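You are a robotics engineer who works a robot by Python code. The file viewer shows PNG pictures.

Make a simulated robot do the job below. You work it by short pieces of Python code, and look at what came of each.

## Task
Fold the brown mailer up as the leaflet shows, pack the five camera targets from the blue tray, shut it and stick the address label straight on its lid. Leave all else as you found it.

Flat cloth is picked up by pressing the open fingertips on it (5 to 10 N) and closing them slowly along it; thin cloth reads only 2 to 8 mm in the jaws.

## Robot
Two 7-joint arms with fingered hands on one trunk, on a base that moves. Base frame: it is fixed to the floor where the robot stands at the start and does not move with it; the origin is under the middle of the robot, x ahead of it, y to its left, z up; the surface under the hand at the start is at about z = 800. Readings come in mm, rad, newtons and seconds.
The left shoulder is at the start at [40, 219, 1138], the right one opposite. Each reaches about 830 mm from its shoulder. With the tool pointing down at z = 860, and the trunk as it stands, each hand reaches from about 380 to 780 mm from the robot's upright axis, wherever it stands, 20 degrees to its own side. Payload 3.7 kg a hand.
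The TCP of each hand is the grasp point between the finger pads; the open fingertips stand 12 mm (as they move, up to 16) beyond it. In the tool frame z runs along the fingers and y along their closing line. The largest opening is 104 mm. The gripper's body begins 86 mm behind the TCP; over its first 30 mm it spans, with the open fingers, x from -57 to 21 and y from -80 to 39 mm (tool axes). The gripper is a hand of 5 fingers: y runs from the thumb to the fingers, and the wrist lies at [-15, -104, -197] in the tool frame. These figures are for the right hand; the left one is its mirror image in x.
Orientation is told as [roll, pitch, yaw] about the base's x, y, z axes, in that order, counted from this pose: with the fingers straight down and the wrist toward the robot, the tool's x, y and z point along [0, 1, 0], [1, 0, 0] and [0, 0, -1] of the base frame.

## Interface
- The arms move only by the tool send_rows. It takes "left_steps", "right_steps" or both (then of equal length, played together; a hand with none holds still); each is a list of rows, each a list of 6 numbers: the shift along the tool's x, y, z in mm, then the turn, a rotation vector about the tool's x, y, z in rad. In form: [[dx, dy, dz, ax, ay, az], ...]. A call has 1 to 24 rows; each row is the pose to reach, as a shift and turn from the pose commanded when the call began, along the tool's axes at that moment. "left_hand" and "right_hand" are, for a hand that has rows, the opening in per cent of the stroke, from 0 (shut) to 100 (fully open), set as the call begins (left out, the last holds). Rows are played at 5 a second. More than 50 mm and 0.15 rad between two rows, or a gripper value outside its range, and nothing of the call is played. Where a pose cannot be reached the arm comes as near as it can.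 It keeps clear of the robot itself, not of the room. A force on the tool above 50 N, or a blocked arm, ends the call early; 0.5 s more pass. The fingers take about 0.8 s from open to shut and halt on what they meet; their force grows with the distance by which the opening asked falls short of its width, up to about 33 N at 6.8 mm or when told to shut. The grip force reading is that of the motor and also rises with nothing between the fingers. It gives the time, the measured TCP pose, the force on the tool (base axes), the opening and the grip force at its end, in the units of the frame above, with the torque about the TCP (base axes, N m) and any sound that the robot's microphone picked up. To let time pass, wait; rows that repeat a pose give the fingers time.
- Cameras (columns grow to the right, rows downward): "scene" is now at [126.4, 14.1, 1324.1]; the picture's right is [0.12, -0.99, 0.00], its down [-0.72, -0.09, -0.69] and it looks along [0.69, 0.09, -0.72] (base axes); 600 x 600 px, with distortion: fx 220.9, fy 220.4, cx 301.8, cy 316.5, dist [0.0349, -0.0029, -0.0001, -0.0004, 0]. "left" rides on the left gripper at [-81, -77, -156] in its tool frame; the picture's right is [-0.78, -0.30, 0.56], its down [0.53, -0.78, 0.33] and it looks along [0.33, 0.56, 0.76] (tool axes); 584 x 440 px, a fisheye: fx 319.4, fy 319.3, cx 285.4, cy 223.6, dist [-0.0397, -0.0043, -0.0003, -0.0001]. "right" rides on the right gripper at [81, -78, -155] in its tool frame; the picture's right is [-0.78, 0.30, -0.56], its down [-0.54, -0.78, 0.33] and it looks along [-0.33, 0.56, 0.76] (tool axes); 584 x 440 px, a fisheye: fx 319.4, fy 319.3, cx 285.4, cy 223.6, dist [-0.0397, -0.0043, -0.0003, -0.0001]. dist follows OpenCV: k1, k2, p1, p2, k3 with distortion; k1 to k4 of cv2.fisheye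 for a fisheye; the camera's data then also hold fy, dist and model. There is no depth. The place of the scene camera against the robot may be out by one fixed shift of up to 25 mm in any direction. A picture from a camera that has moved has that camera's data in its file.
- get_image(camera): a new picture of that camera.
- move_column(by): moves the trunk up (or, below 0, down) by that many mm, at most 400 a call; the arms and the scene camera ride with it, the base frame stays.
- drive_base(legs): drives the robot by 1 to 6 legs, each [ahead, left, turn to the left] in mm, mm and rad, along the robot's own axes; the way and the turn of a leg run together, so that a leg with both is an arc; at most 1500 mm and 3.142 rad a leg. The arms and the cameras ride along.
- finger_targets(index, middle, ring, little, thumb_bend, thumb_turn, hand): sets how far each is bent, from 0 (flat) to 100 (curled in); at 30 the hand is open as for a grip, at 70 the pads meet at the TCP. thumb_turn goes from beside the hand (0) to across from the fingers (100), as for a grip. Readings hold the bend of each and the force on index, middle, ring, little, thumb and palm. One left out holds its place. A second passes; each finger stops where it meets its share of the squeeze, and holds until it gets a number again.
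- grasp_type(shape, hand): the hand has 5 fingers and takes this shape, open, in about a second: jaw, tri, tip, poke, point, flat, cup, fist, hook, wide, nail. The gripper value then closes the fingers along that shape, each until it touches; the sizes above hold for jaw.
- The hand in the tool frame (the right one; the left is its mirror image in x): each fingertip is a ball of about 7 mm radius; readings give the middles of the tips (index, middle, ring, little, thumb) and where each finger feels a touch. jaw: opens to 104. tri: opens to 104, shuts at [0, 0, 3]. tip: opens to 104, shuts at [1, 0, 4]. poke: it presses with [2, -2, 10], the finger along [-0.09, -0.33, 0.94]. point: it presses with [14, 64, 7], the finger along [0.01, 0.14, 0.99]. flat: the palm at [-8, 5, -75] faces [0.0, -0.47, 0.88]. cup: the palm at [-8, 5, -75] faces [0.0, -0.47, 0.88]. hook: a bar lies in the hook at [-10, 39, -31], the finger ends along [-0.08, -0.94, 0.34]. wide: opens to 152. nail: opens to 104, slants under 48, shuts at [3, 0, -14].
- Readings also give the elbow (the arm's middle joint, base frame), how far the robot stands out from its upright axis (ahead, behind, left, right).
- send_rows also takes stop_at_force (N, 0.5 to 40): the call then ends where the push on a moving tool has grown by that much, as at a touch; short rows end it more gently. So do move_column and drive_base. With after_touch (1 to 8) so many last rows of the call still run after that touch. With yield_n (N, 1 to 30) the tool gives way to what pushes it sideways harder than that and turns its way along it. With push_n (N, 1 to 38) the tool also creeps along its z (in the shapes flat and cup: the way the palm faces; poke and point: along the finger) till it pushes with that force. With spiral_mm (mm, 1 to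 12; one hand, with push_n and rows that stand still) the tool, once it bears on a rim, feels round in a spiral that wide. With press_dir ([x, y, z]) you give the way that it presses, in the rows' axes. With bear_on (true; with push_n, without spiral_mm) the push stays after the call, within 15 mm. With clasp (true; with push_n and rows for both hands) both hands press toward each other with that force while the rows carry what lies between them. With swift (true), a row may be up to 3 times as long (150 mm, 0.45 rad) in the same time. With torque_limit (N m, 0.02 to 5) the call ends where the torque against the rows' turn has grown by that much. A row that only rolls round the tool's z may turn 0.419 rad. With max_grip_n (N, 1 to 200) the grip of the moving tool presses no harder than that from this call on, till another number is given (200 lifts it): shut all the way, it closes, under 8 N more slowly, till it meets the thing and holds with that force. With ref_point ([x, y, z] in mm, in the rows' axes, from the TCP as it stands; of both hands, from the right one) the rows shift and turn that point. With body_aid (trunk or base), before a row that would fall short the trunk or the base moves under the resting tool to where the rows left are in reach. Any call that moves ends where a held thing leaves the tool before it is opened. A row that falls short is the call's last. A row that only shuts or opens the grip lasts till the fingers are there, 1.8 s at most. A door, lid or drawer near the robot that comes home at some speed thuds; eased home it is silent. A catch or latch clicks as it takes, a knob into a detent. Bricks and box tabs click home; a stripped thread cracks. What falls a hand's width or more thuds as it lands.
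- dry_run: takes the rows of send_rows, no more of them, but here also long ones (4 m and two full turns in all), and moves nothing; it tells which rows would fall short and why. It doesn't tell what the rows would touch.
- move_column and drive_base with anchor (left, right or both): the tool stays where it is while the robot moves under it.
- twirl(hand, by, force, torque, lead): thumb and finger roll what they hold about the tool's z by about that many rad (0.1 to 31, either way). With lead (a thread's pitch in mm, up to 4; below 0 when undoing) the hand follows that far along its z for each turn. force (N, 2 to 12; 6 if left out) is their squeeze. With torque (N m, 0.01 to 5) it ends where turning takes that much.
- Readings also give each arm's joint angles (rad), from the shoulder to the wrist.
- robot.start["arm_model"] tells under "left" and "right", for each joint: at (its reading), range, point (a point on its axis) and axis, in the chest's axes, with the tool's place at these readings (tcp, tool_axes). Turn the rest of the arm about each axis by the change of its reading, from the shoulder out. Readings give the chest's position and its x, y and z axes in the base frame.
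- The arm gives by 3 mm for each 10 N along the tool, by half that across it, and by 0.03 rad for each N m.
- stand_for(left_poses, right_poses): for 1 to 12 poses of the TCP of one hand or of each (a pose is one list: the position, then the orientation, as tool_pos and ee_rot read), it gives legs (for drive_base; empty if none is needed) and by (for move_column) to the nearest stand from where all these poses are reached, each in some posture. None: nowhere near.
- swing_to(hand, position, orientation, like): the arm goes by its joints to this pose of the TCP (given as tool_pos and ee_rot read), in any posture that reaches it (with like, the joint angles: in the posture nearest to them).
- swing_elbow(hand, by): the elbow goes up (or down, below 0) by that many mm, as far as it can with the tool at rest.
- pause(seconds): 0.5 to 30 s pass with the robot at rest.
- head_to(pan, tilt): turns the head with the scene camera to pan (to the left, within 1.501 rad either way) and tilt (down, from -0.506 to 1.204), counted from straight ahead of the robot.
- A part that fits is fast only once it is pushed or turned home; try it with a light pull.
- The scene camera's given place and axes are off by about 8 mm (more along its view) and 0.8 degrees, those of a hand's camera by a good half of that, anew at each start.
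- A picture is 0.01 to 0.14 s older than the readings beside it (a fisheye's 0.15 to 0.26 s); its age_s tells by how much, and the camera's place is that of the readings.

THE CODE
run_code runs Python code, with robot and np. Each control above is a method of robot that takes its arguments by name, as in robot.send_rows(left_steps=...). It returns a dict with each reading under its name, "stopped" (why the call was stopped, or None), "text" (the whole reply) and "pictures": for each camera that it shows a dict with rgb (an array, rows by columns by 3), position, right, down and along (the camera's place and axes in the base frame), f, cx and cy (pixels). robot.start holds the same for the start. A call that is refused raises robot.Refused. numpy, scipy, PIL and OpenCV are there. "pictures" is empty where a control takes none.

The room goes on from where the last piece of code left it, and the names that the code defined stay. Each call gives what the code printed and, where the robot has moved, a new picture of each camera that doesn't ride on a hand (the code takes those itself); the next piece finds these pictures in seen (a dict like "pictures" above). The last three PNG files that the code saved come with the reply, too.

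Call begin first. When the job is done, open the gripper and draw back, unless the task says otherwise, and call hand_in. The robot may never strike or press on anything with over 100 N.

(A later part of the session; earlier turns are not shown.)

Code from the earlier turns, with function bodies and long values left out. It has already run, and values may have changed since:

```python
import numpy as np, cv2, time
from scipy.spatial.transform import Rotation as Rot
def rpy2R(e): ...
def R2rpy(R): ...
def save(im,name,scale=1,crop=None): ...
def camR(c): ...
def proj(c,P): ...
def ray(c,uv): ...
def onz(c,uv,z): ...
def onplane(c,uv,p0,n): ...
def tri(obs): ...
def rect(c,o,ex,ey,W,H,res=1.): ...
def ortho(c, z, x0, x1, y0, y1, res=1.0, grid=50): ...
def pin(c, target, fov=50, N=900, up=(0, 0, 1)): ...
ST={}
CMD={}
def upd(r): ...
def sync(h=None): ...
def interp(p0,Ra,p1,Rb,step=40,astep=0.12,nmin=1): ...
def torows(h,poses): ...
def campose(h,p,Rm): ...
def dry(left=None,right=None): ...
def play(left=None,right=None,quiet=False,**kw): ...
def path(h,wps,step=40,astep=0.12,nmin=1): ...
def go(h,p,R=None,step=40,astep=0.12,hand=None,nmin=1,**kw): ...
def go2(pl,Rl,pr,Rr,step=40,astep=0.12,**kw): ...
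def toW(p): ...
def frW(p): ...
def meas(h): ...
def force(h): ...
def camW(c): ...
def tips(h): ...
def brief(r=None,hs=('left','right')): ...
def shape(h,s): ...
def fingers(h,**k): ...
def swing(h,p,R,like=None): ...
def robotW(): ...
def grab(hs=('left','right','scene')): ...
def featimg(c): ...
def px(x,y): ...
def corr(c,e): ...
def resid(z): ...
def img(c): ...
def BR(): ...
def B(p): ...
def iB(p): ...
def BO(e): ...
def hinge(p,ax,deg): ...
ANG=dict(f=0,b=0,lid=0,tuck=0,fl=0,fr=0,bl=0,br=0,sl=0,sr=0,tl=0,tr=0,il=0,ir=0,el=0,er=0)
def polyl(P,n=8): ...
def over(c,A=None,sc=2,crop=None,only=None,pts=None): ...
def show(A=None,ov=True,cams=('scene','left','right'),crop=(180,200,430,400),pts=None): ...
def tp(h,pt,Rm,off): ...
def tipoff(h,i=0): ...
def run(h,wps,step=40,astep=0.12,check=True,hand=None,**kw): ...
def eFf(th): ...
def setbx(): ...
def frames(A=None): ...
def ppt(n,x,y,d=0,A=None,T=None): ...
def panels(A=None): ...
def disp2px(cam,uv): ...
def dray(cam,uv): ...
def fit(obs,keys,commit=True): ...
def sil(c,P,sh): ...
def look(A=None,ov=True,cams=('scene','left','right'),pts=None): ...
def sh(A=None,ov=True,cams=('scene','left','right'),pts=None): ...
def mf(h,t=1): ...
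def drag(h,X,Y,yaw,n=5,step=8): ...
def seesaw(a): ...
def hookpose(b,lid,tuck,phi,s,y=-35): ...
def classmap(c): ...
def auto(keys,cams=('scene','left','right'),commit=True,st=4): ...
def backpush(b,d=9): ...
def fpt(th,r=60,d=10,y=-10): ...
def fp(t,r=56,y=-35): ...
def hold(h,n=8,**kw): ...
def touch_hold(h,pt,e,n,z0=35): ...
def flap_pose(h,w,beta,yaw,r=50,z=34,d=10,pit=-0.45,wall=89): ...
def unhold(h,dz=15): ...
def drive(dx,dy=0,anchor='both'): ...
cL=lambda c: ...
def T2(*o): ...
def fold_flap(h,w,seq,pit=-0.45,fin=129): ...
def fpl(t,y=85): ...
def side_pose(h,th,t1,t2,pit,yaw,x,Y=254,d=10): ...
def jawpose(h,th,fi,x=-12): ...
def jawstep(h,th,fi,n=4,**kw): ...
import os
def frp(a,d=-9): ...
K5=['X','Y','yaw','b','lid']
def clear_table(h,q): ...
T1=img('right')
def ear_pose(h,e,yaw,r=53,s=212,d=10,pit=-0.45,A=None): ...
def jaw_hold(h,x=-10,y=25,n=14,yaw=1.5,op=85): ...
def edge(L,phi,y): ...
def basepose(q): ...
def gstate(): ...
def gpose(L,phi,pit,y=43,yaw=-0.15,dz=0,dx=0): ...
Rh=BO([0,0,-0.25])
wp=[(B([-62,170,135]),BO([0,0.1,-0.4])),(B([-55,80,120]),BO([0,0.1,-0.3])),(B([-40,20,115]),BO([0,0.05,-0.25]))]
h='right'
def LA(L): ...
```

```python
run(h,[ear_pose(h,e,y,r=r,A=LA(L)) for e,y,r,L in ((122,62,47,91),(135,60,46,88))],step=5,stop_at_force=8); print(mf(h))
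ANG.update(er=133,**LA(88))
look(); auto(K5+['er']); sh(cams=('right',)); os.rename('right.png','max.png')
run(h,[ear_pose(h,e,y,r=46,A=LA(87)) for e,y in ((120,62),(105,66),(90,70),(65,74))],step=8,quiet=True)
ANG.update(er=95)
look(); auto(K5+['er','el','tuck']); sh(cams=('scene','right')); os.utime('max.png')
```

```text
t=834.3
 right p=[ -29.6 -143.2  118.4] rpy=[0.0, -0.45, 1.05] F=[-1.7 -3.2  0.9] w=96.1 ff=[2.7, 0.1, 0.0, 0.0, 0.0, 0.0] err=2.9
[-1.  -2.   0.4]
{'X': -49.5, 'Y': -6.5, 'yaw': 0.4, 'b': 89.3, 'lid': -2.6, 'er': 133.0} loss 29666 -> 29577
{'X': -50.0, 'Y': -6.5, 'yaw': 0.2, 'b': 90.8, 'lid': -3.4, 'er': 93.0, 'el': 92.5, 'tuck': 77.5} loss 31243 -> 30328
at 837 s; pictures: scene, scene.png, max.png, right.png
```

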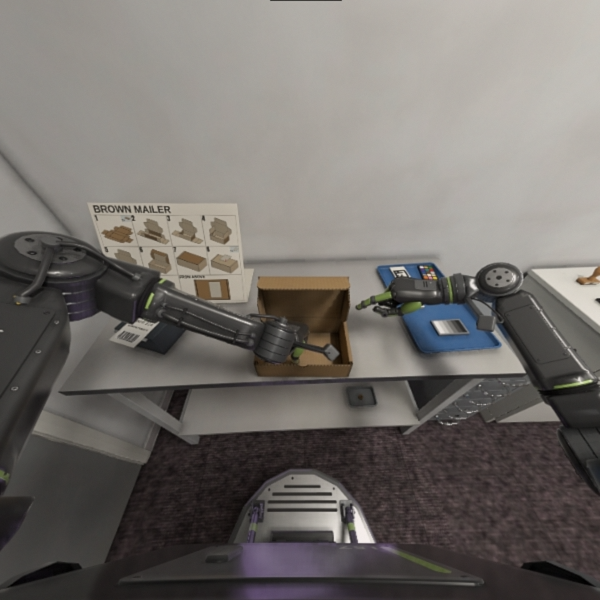

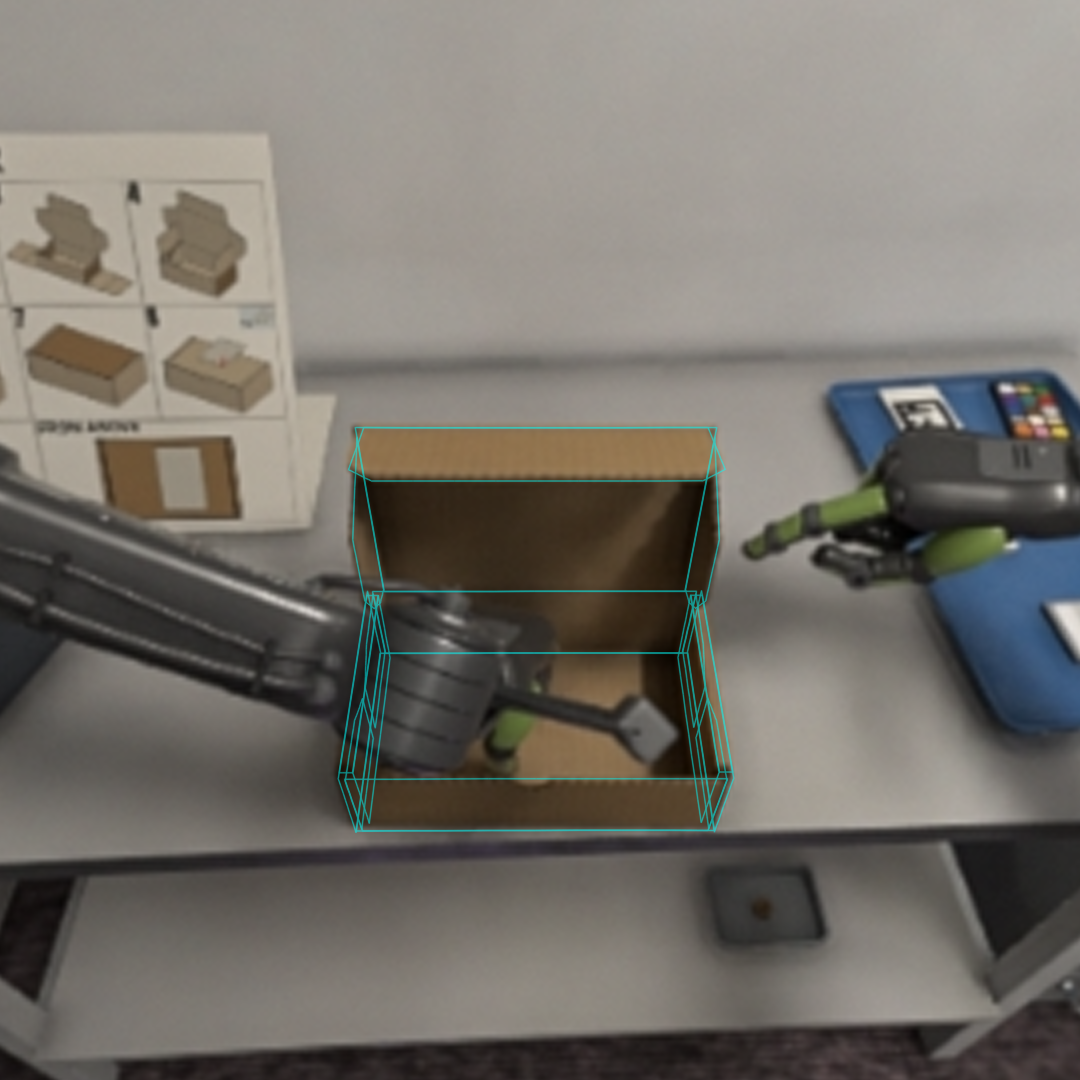

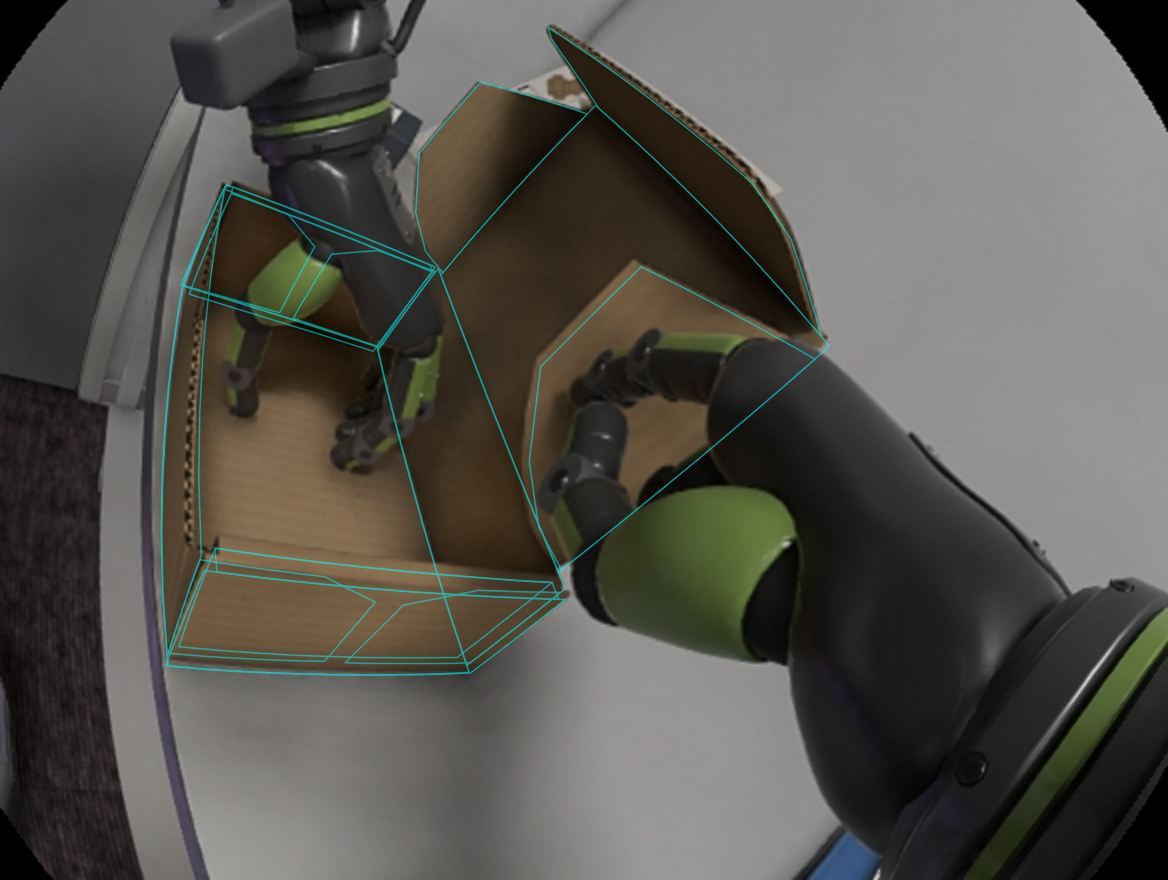

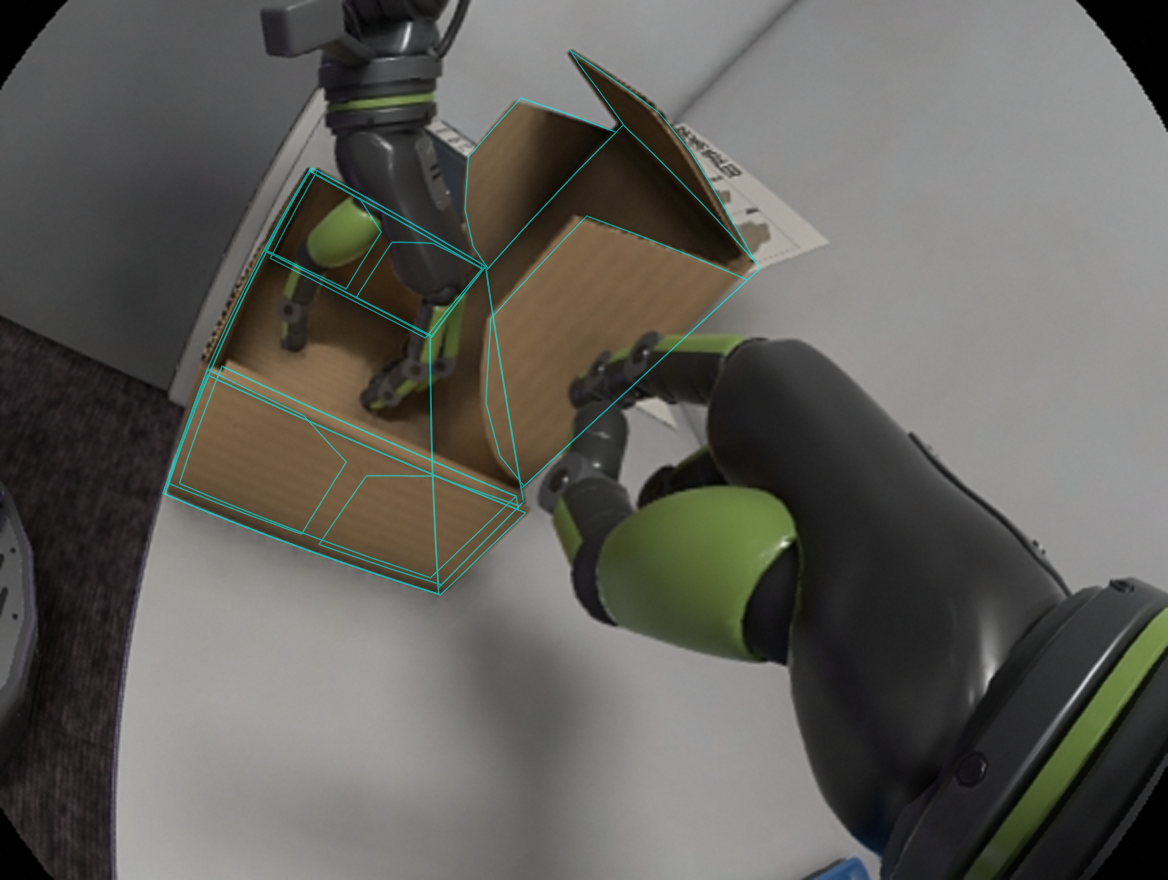

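```python
ANG.update(X=-48.5,Y=-6.3,yaw=0,b=89.5,lid=-2); setbx()
run('right',[(np.array([-10,-330,170.]),BO([0,-0.3,0.9]))],step=30,quiet=True)
unhold('left',14)
run('left',[(B([-12,15,60]),None),(B([-25,15,95]),None),(B([-45,20,115]),BO([0,0.05,-0.25])),(B([-62,80,120]),BO([0,0.1,-0.3])),(B([-66,175,135]),BO([0,0.1,-0.4]))],step=14,stop_at_force=4)
shape('right','jaw'); sync('right')
run('right',[(np.array([110,-500,130.]),rpy2R([0,0.1,0.1]))],step=30,quiet=True,hand=100)
upd(robot.pause(seconds=0.6)); T2=img('right'); save(T2,'r.png',2)
print(T2['position'])
```

```text
STOPPED: stopped in row 1 (left hand): the held thing left the tool; the commanded pose is now the measured one
t=850.9
 left p=[-115.   168.5  136.6] rpy=[-0.0, 0.1, -0.4] F=[ 0.   0.  -0.1] w=53.1 ff=[0.1, 0.0, 0.1, 0.0, 0.0, 0.0] err=1.7
[  45.5 -426.7  293.1]
at 855 s; pictures: scene, r.png
```

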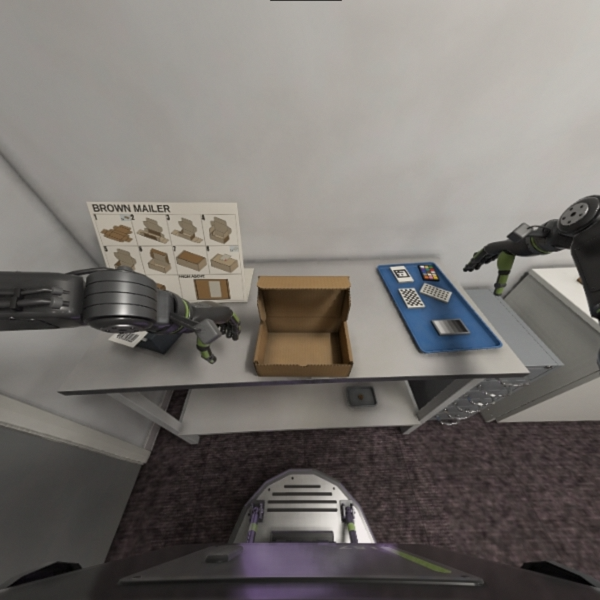

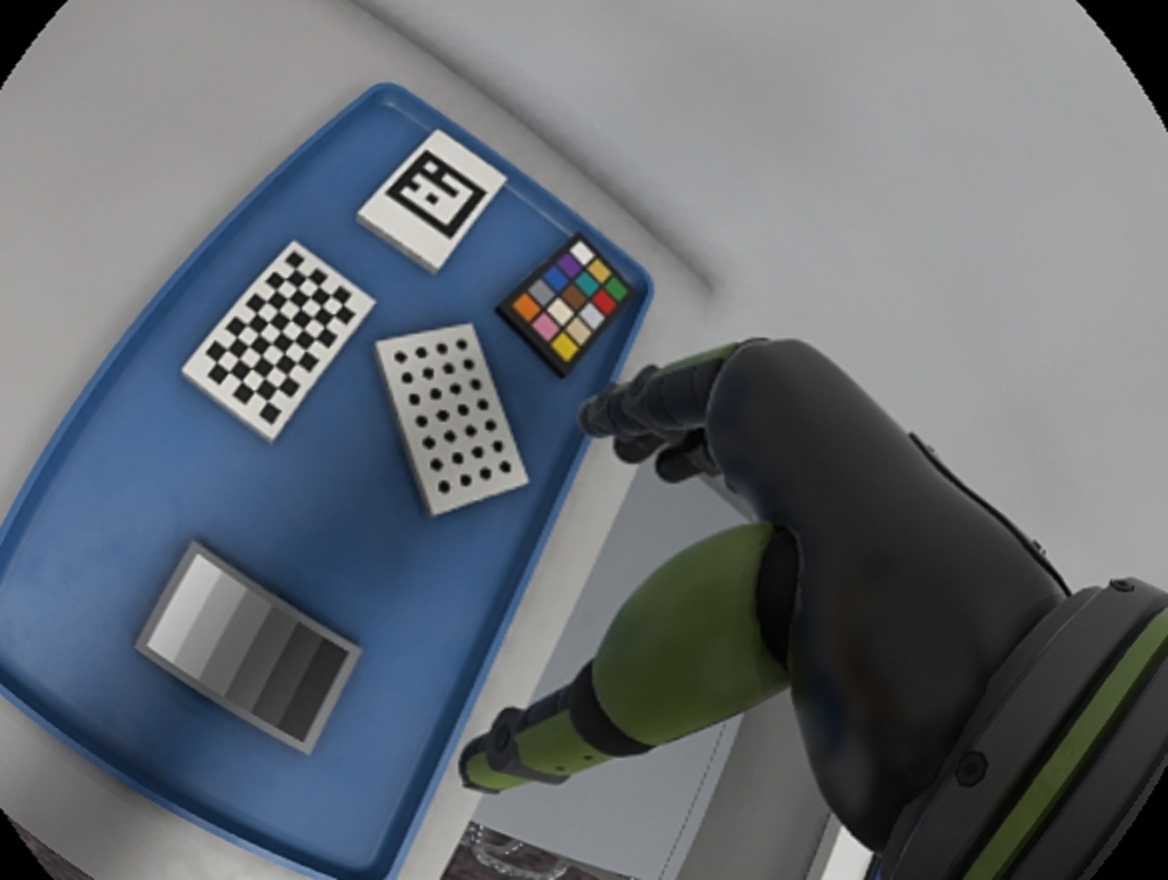

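```python
def d2(uv): return (np.array(uv,float)+0.5)/2-0.5
C1={'grey':[(390,498),(524,603),(476,688),(332,587)],'chk':[(467,275),(531,332),(456,425),(384,364)],'dot':[(531,364),(598,359),(642,485),(579,502)],'aru':[(563,202),(615,249),(570,312),(510,262)]}
C2={'grey':[(196,540),(361,650),(307,754),(135,647)],'chk':[(294,240),(376,302),(273,437),(183,370)],'dot':[(376,342),(472,324),(529,482),(435,516)],'aru':[(438,129),(507,178),(437,267),(358,214)],'col':[(580,233),(637,289),(566,373),(499,305)]}
for k in C1:
    print(k)
    for a,b in zip(C1[k],C2[k]):
        P,e=tri([(T1,d2(a)),(T2,d2(b))]); print('   ',P.round(1),np.round(e,1))
for z in (10,14,18):
    a=ortho(T1,z,-80,380,-600,-240,0.6,0); b=ortho(T2,z,-80,380,-600,-240,0.6,0)
    g=lambda x: cv2.cvtColor(x,cv2.COLOR_RGB2GRAY).astype(np.float32)
    sl=(slice(280,440),slice(160,270))
    print(z,cv2.phaseCorrelate(g(a)[sl],g(b)[sl])[0])
save(ortho(T2,14,-80,380,-600,-240,0.45),'o1.png')
save(pin(T2,[290,-380,12],fov=22,N=800),'o2.png')
```

```text
grey
    [  64.7 -400.    11.4] [1.3 1.3]
    [  68.9 -487.    17.8] [0. 0.]
    [  15.3 -490.2   17.7] [0.1 0.1]
    [   9.1 -404.5   14. ] [0.1 0.1]
chk
    [ 204.5 -342.1   17.2] [0.5 0.5]
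    [ 207.4 -396.2   18.4] [0.9 0.9]
    [ 122.8 -400.6   13.7] [0.9 0.9]
    [ 117.7 -348.3   15.1] [0.1 0.1]
dot
    [ 192.3 -409.7   14.5] [0.6 0.6]
    [ 235.9 -441.1   16.5] [0.9 0.9]
    [ 184.7 -512.7   17.7] [0.4 0.4]
    [ 139.6 -482.    19.5] [0.3 0.3]
aru
    [ 331.  -344.6   15.8] [0.9 0.9]
    [ 336.4 -398.6   16.1] [0.7 0.7]
    [ 251.7 -406.5   13.2] [0.9 0.9]
    [ 245.7 -353.6   11.8] [0.8 0.8]
10 (-0.05938339850300878, 4.270797692946161)
14 (0.9668335149559653, 2.8850807743380216)
18 (2.2720773816195035, 0.08893366041628781)
at 855 s; pictures: o1.png, o2.png
```

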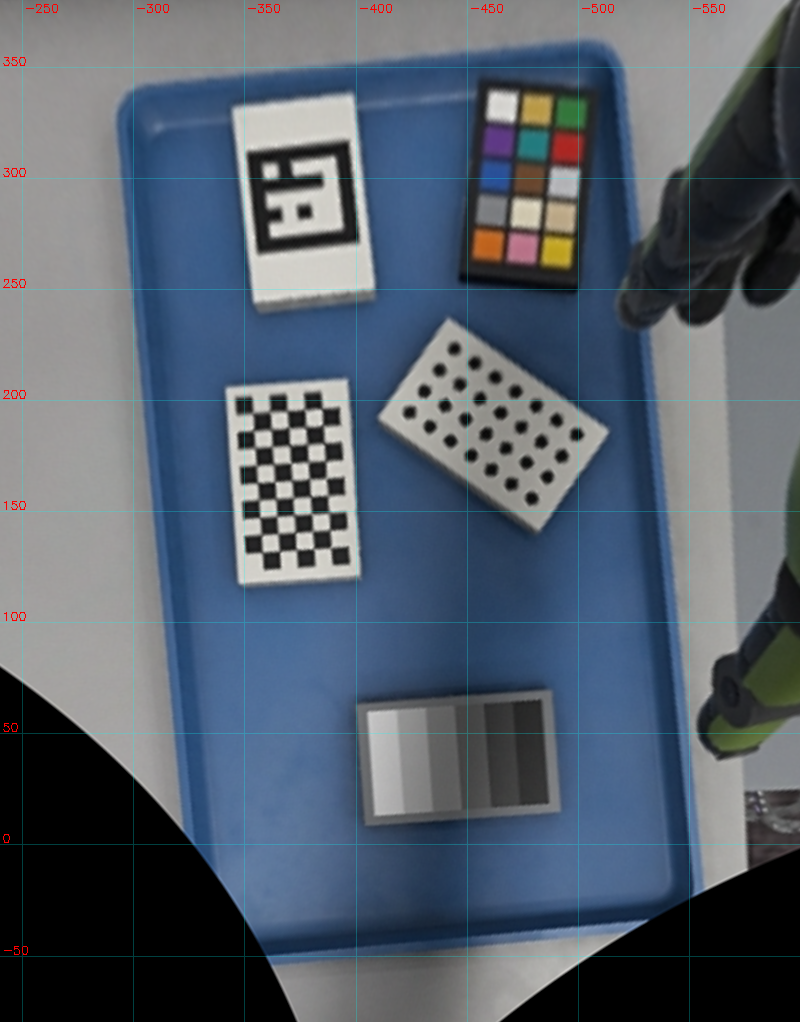

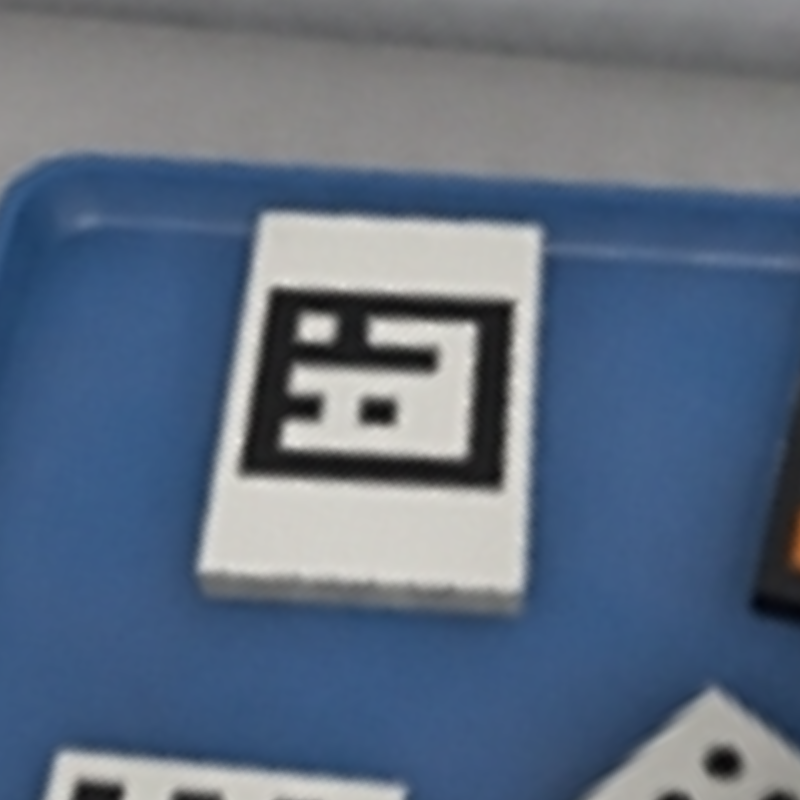

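```python
TG={'grey':(39.5,-445.5,3.3),'chk':(163,-371.8,93.7),'dot':(188,-461.5,-35.5),'aru':(291,-375.8,95.7),'col':(298,-477.5,84.5)}
def pickpose(k,z=17,roll=0,off=-7):
    x,y,a=TG[k]; Rm=rpy2R([0,0,np.radians(a)])@Rot.from_rotvec([0,roll,0]).as_matrix()
    return tp('right',[x,y,z-3],Rm,[off,0,3])
def placepose(yc,z,x=5,off=-7,pit=0): return tp('right',B([x,yc,z-3]),BO([0,pit,0]),[off,0,3])
PL=[placepose(49,15),placepose(-41,15),placepose(49,105,-35),placepose(-41,105,-35)]
for k in TG:
    r=robot.stand_for(right_poses=[basepose(pickpose(k)),basepose(pickpose(k,90))]); print(k,r['text'].replace('\n',' '))
r=robot.stand_for(right_poses=[basepose(pickpose(k)) for k in TG]+[basepose(q) for q in PL]); print(r['text'])
print(ST['stands out'],robotW())
q=pickpose('aru',roll=0.4); print(q[0]+q[1]@[-15,-104,-197])
```

```text
grey legs: [] by: 0.0
chk legs: [[75.0, -150.0, 0.0], [0.0, 0.0, 0.524]] by: -100.0
dot legs: [[75.0, -75.0, 0.0], [0.0, 0.0, 0.262]] by: 0.0
aru legs: [[150.0, -600.0, 0.0], [0.0, 0.0, 1.047]] by: -100.0
col legs: [[150.0, -600.0, 0.0], [0.0, 0.0, 1.047]] by: 0.0
legs: [[75.0, -300.0, 0.0], [0.0, 0.0, 1.047]]
by: -300.0
[693.0, 353.0, 548.0, 570.0] [-502.3   -3.    -0. ]
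[ 386.2 -470.8  195.1]
at 855 s; pictures: scene
```

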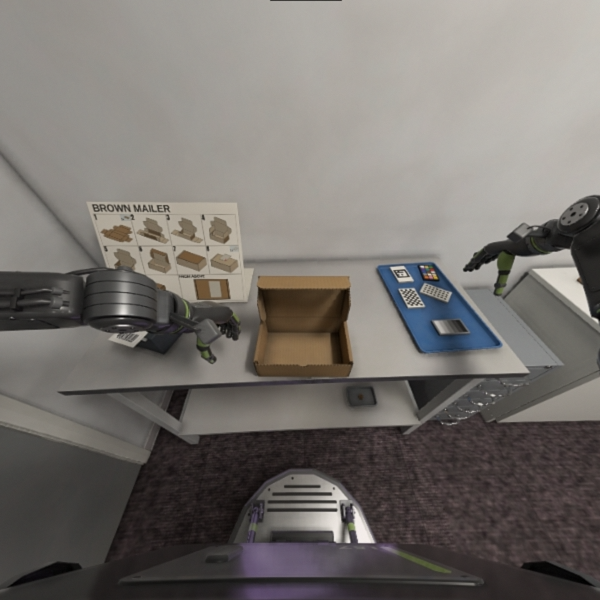

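```python
run('right',[(np.array([20,-450,130.]),rpy2R([0,0,0.06]))],step=30,quiet=True)
r=upd(robot.drive_base(legs=[[-58,0,0]],anchor='both')); sync(); print(robotW())
run('left',[(np.array([-150,260,200.]),rpy2R([0,-0.1,-0.6]))],step=30,quiet=True)
def plan_place(yc,zt):
    return [placepose(-200,125,-50),placepose(-110,115,-55),placepose(yc,108,-45),placepose(yc,98,-28),placepose(yc,75,-12),placepose(yc,zt+25,5),placepose(yc,zt,5)]
print(dry(right=[pickpose('grey',60),pickpose('grey',15),pickpose('grey',110)]+path('right',[],30)+plan_place(49,15)))
run('right',[pickpose('grey',50)],step=25,hand=74)
upd(robot.pause(seconds=0.5)); c=img('right'); x,y,_=TG['grey']
def ovp(c,k,z=15):
    x,y,a=TG[k]; a=np.radians(a); u=np.array([np.cos(a),np.sin(a),0]); v=np.array([-np.sin(a),np.cos(a),0])
    P=np.array([np.array([x,y,z])+27*i*u+42.8*j*v for i,j in((1,1),(1,-1),(-1,-1),(-1,1))])
    im=cv2.resize(c['rgb'],None,fx=2,fy=2,interpolation=cv2.INTER_CUBIC); uv=(proj(c,polyl(P))+0.5)*2-0.5
    cv2.polylines(im,[np.round(uv*4).astype(np.int32)],True,(255,0,0),1,cv2.LINE_AA,2); return im
save(ovp(c,'grey'),'r.png')
```

```text
[-562.3    2.5   -0. ]
every row is in reach
right fingertips at the last pose, as now bent (base frame): [[643.0, -66.0, 812.0], [638.0, -82.0, 811.0], [633.0, -97.0, 815.0], [625.0, -111.0, 834.0], [530.0, -32.0, 813.0]]
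t=861.7
 right p=[  39.5 -440.5   51.8] rpy=[-0.0, 0.0, 0.06] F=[-0.7  0.3  0.1] w=77.6 ff=[0.0, 0.0, 0.1, 0.0, 0.1, 0.1] err=2.7
at 862 s; pictures: scene, r.png
```

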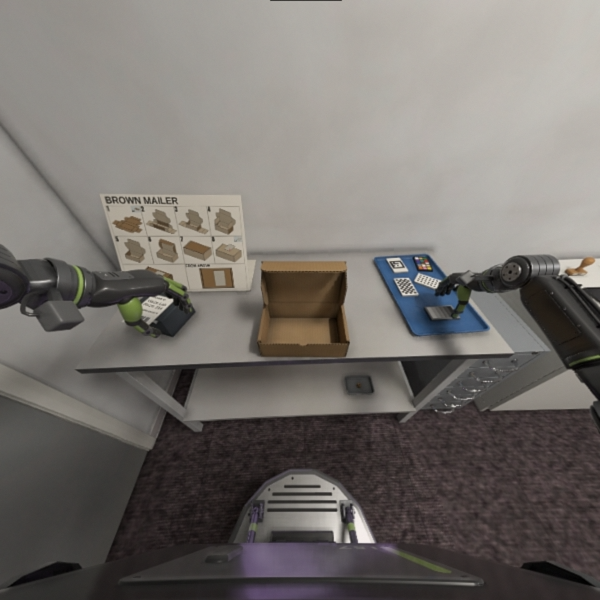

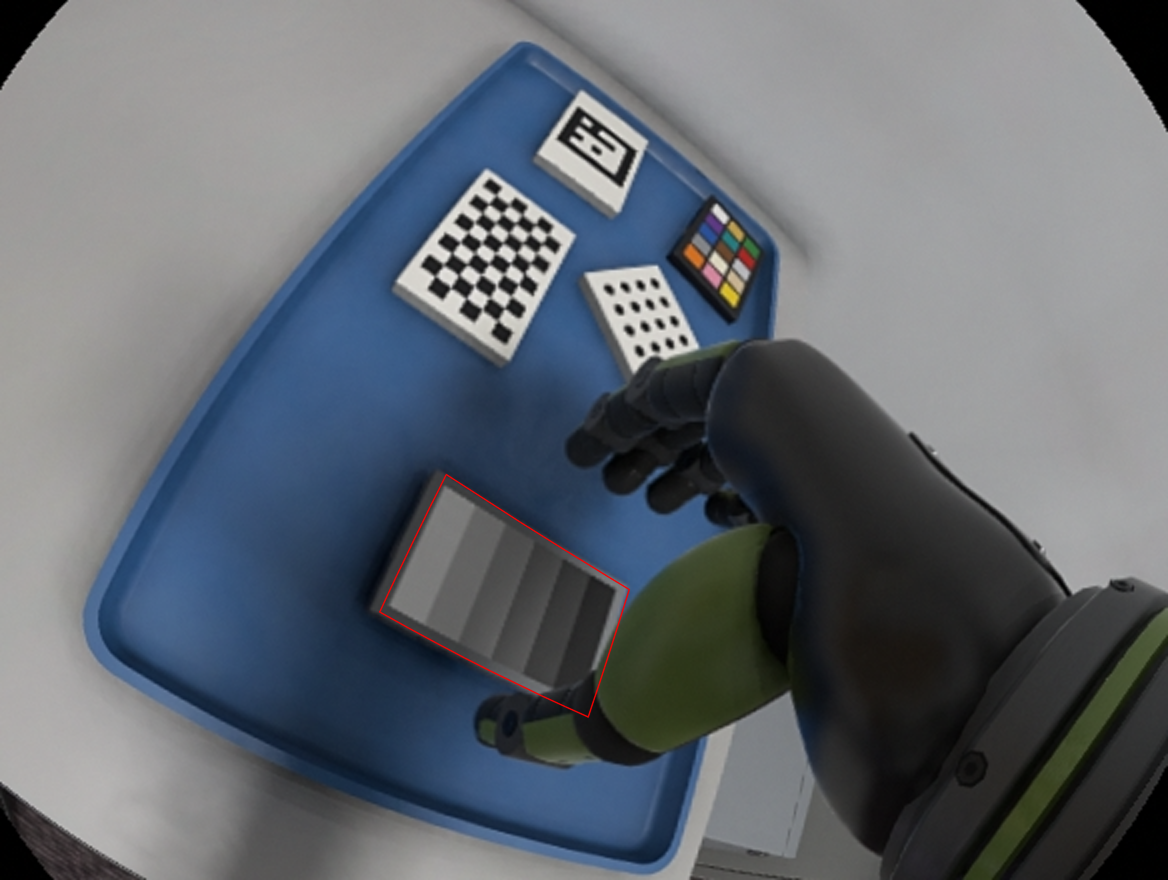

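```python
def grab(k,roll=0,off=-7,n=12,zlo=8):
    run('right',[pickpose(k,28,roll,off)],step=12,stop_at_force=3,quiet=True,check=False)
    if ST['stopped']: brief(); return False
    run('right',[pickpose(k,zlo,roll,off)],step=2,stop_at_force=2,quiet=True,check=False)
    print('touch',meas('right')[0].round(1),ST['right_finger forces'],tips('right')[:,2].round(1))
    sync('right'); go('right',CMD['right'][0]+[0,0,1.3],quiet=True)
    play(right=[CMD['right']]*6,right_hand=20,max_grip_n=n); print(ST['right_touch'])
    return True
if grab('grey'):
    go('right',CMD['right'][0]+[0,0,35],step=7)
upd(robot.pause(seconds=0.5)); save(img('right'),'r.png',2)
```

```text
STOPPED: stopped in row 10 (right hand): the force on the tool changed by as much as was asked; the commanded pose now lies on the row's line, as far along as the tool got
touch [  38.  -440.2   14.5] [0.1, 0.8, 0.0, 0.0, 0.0, 0.0] [10.6 10.1 13.2 27.1 12. ]
t=868.2
 right p=[  39.7 -439.7   15.6] rpy=[-0.0, 0.0, 0.06] F=[0.9 1.4 1.1] w=50.1 ff=[3.0, 1.8, 0.0, 0.0, 4.9, 0.2] err=1.7
[[5.9, 26.3, 4.8], [-10.9, 25.9, 5.5], None, None, [-0.3, -30.7, 6.3]]
STOPPED: stopped in row 3 (right hand): the held thing left the tool; the commanded pose is now the measured one
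t=869.2
 right p=[  37.9 -440.    26.3] rpy=[-0.0, 0.0, 0.06] F=[ 0.3 -0.3 -0.5] w=31.1 ff=[0.0, 0.1, 0.1, 0.0, 0.1, 0.1] err=0.0
at 870 s; pictures: scene, r.png
```

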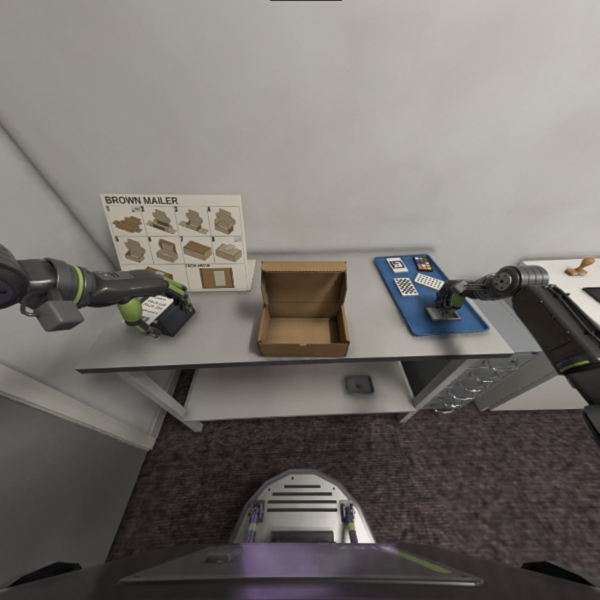

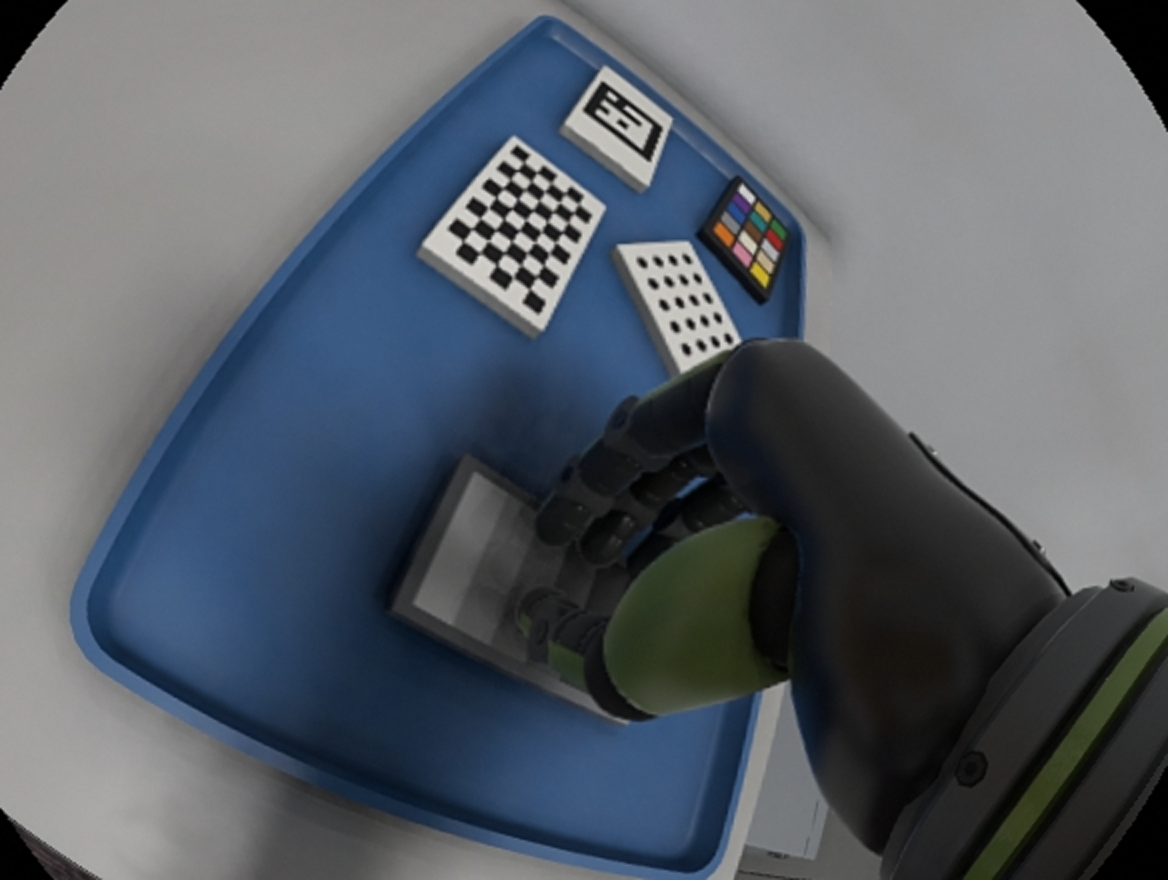

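```python
def pickpose(k,z=17,roll=0,off=-4,pit=-0.025):
    x,y,a=TG[k]; Rm=rpy2R([0,pit,np.radians(a)])@Rot.from_rotvec([0,roll,0]).as_matrix()
    return tp('right',[x,y,z-3],Rm,[off,0,3])
run('right',[pickpose('grey',35)],step=15,hand=66,quiet=True)
upd(robot.pause(seconds=0.5)); save(ovp(img('right'),'grey',10.5),'l.png'); print(ST['right_fingertips'],ST['right_grip_width'])
def grab(k,roll=0,off=-4,n=10,zlo=8,pn=3):
    run('right',[pickpose(k,26,roll,off)],step=12,stop_at_force=3,quiet=True,check=False)
    if ST['stopped']: brief(); return False
    run('right',[pickpose(k,zlo,roll,off)],step=2,stop_at_force=2,quiet=True,check=False)
    play(right=[CMD['right']]*4,push_n=pn,quiet=True)
    print('touch',meas('right')[0].round(1),ST['right_finger forces'],tips('right')[:,2].round(1))
    play(right=[CMD['right']]*7,right_hand=20,max_grip_n=n,push_n=pn); print(ST['right_touch'],ST['right_fingertips'],tips('right')[:,2].round(1))
    return True
grab('grey')
```

```text
[[6.7, 41.1, 3.8], [-11.2, 40.9, 3.8], [-28.1, 42.3, -0.5], [-42.5, 40.6, -11.5], [0.2, -43.5, 2.0]] 68.3
STOPPED: stopped in row 8 (right hand): the force on the tool changed by as much as was asked; the commanded pose now lies on the row's line, as far along as the tool got
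touch [  38.7 -441.3   13.9] [0.0, 0.1, 0.1, 0.0, 4.6, 0.0] [11.  11.  15.4 27.8  9.8]
t=877.4
 right p=[  39.  -440.7   14.7] rpy=[-0.0, -0.02, 0.06] F=[0.1 0.3 3. ] w=48.4 ff=[5.2, 3.3, 0.8, 0.1, 10.5, 0.1] err=0.0
[[6.0, 26.2, 6.0], [-10.9, 25.2, 5.8], [-27.7, 25.3, 6.7], None, [-0.8, -30.4, 4.6]] [[6.3, 29.3, 3.9], [-11.0, 29.3, 3.9], [-28.4, 25.4, -0.2], [-43.7, 26.2, -13.3], [-0.4, -36.1, 3.1]] [11.4 11.5 15.5 28.7 10.8]
at 877 s; pictures: scene, l.png
```

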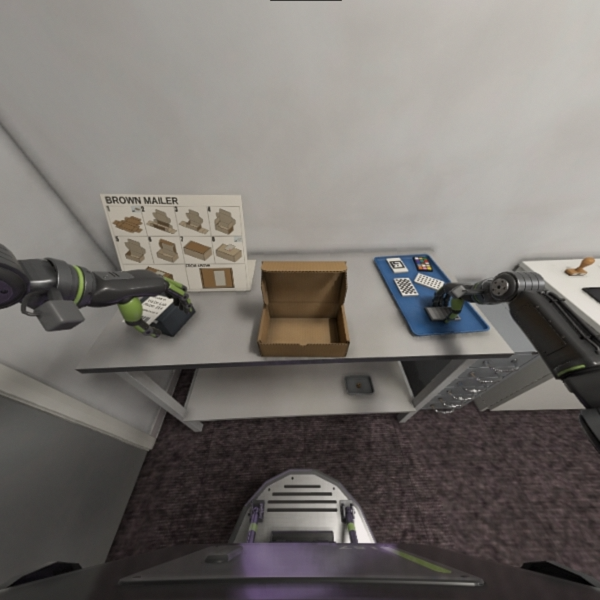

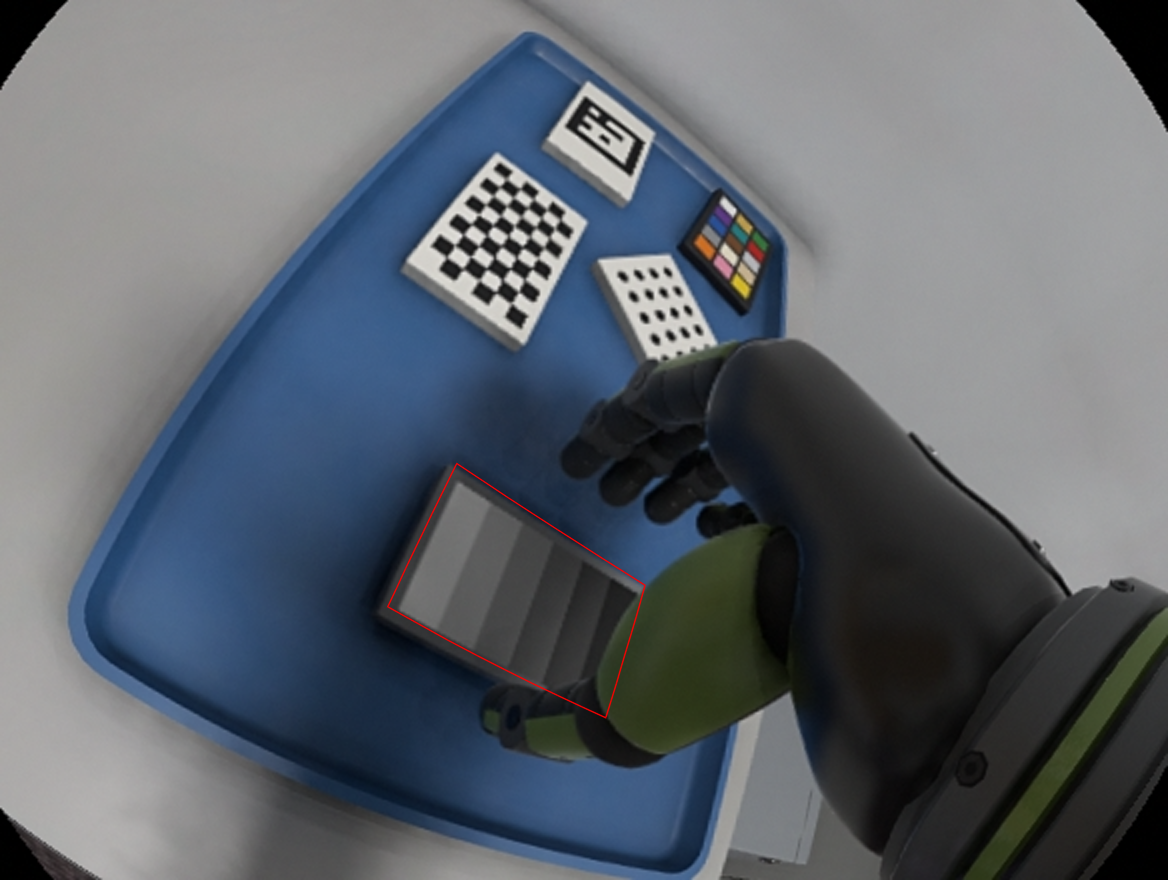

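```python
go('right',CMD['right'][0]+[0,0,12],step=2); print(ST['right_touch'],ST['right_fingertips'])
upd(robot.pause(seconds=1)); brief(hs=('right',)); print(ST['right_touch']); save(img('right'),'r.png',2)
```

```text
t=879.1
 right p=[  39.3 -439.6   25.2] rpy=[-0.0, -0.02, 0.06] F=[ 0.8  0.3 -0.7] w=41.5 ff=[5.4, 5.0, 0.0, 0.0, 9.4, 0.0] err=1.8
[[9.3, 27.8, 12.9], [-12.8, 28.6, 11.8], None, None, [-0.1, -26.9, 3.9]] [[5.8, 27.2, 4.5], [-10.8, 28.5, 5.4], [-27.7, 24.9, -0.9], [-43.0, 22.6, -13.2], [-0.3, -31.3, 2.5]]
t=880.1
 right p=[  39.5 -439.5   25. ] rpy=[-0.0, -0.02, 0.06] F=[ 0.3 -0.6 -0.3] w=41.5 ff=[5.3, 5.1, 0.1, 0.0, 9.4, 0.1] err=2.1
[[8.7, 28.3, 12.4], [-13.0, 27.9, 12.0], None, None, [0.4, -26.9, 3.6]]
at 880 s; pictures: scene, r.png
```

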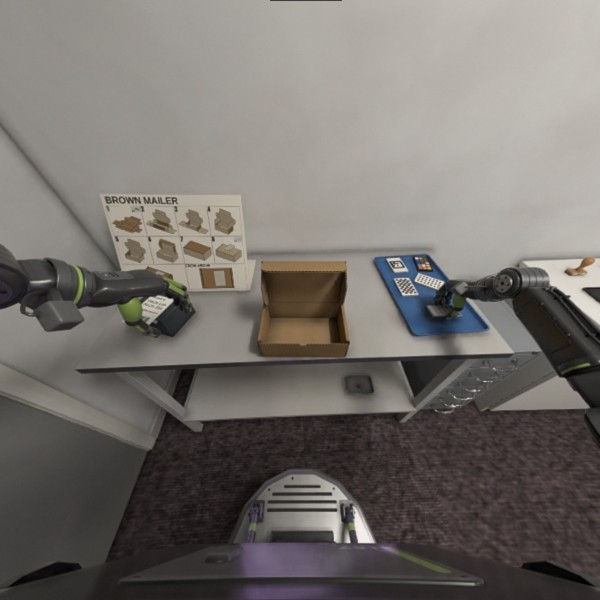

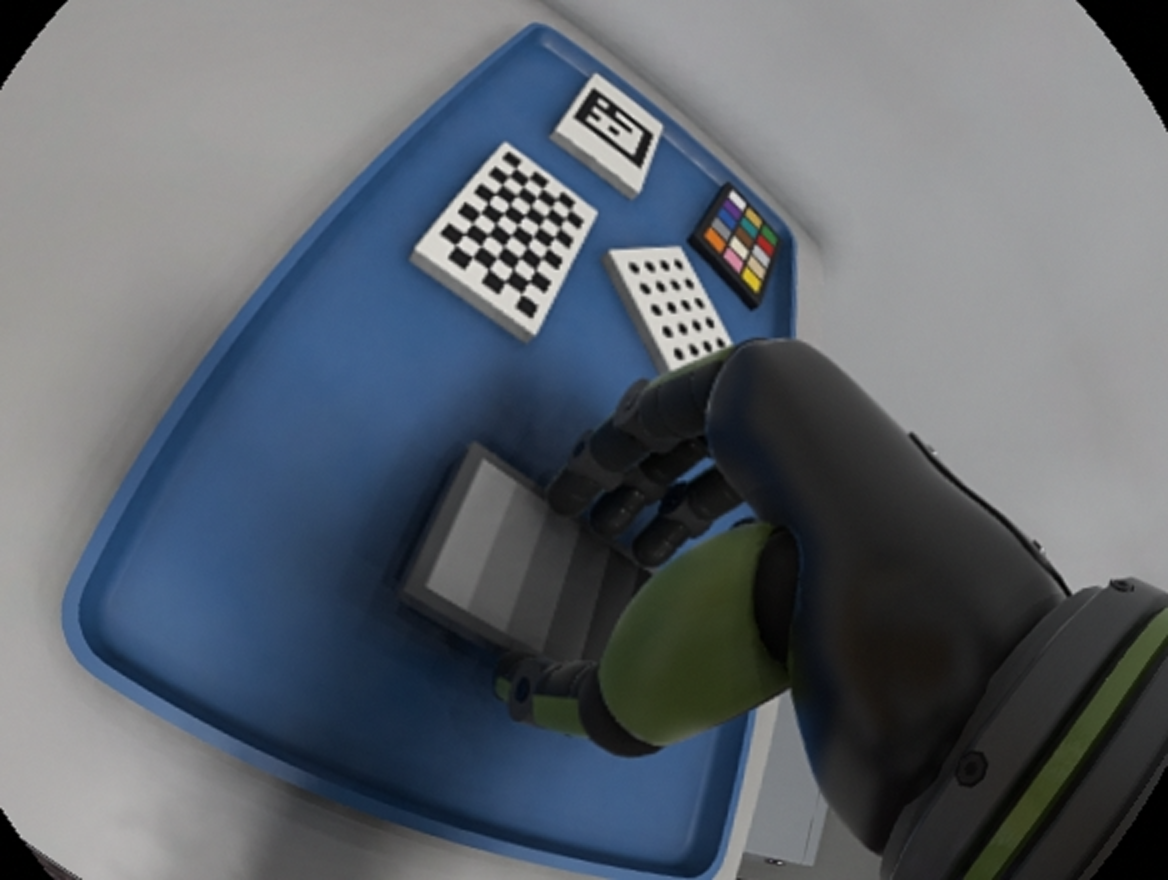

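```python
go('right',CMD['right'][0]-[0,0,14],step=2,stop_at_force=2.5)
play(right=[CMD['right']]*4,right_hand=70,quiet=True)
sync('right'); go('right',CMD['right'][0]+[0,0,50],step=15,quiet=True)
shape('right','nail'); sync('right')
ims=[]
for o in (70,62,55,50,45,35):
    play(right=[CMD['right']]*4,right_hand=o,quiet=True); F=np.array(ST['right_fingertips'])
    print(o,ST['right_grip_width'],F[0],F[4],'dist',round(np.linalg.norm(F[0]-F[4]),1),'mid',F[1],ST['right_bend'])
    ims.append(img('right')['rgb'][190:410,210:380])
save(np.hstack(ims),'r.png',1.5)
```

```text
STOPPED: stopped in row 5 (right hand): the force on the tool changed by as much as was asked; the commanded pose now lies on the row's line, as far along as the tool got
t=881.7
 right p=[  39.7 -440.2   20.1] rpy=[-0.0, -0.03, 0.06] F=[ 0.7 -0.3  0.9] w=40.9 ff=[5.5, 5.6, 0.0, 0.0, 9.6, 0.0] err=0.0
70 73.2 [ 0.2 42.5  3.8] [ -0.3 -44.6   2.7] dist 87.1 mid [ -9.6  -4.1 -47.1] [41.0, 93.0, 95.0, 96.0, 42.0, 100.0]
62 64.4 [-0.3 38.5 -2.1] [ -1.1 -40.5  -2.2] dist 79.0 mid [ -9.6  -4.1 -47.1] [48.0, 93.0, 95.0, 96.0, 39.0, 100.0]
55 56.9 [ 0.4 35.2 -7.1] [ -0.4 -36.   -8.2] dist 71.2 mid [ -9.6  -4.1 -47.1] [53.0, 93.0, 95.0, 97.0, 38.0, 100.0]
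50 52.3 [  0.7  32.8 -11.5] [ -0.2 -34.3 -10.6] dist 67.1 mid [ -9.6  -4.1 -47.1] [56.0, 93.0, 95.0, 96.0, 38.0, 100.0]
45 47.2 [  1.   30.7 -13.8] [  1.1 -31.2 -14.1] dist 61.9 mid [ -9.6  -4.1 -47.1] [60.0, 93.0, 95.0, 96.0, 39.0, 100.0]
35 36.3 [  0.6  25.5 -14.4] [  0.9 -25.4 -15.1] dist 50.9 mid [ -9.6  -4.1 -47.1] [66.0, 93.0, 95.0, 96.0, 46.0, 100.0]
at 895 s; pictures: scene, r.png
```

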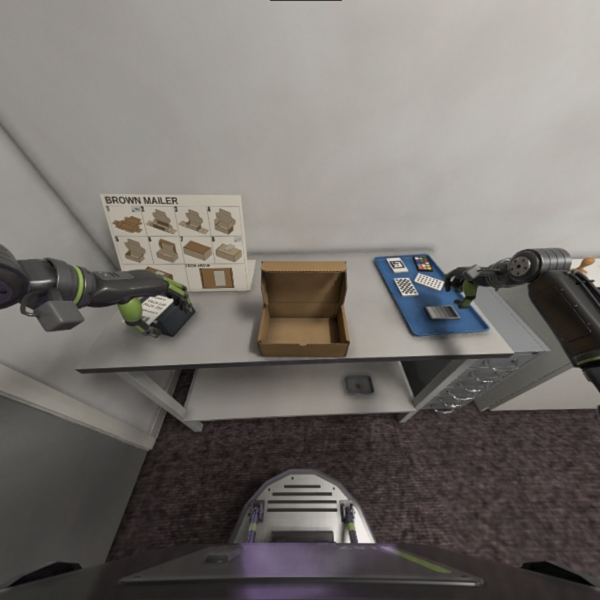

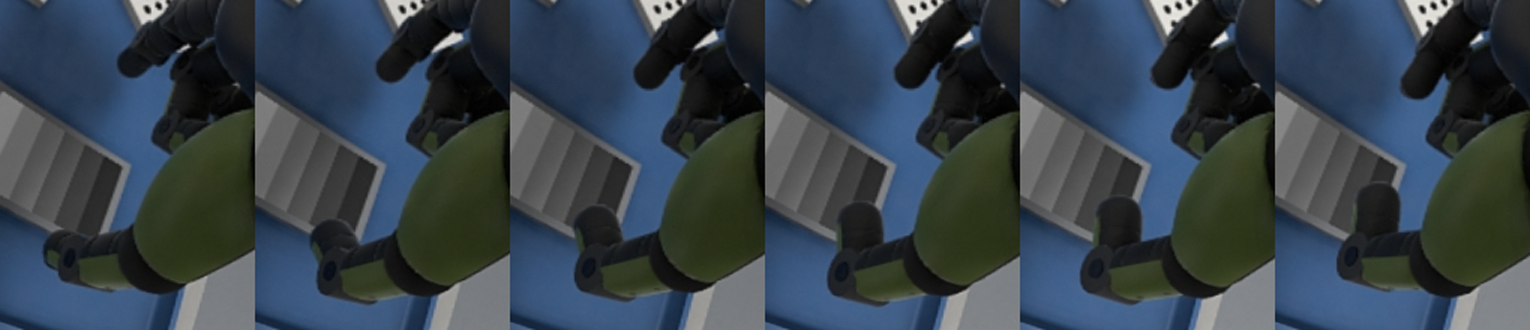

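```python
def npose(k,z,roll=0,off=0):
    x,y,a=TG[k]; Rm=rpy2R([0,0,np.radians(a)])@Rot.from_rotvec([0,roll,0]).as_matrix()
    return tp('right',[x,y,z],Rm,[off,-0.8,-4])   # z = height of the tip middles at 60 %
run('right',[npose('grey',30)],step=15,hand=61,quiet=True)
upd(robot.pause(seconds=0.6)); c=img('right'); save(ovp(c,'grey',10),'l.png')
save(ortho(c,10,-30,110,-520,-370,0.2,10),'o1.png'); print(tips('right')[[0,4]].round(1))
```

```text
[[  78.  -443.6   26.9]
 [   1.1 -448.2   27. ]]
at 897 s; pictures: scene, l.png, o1.png
```

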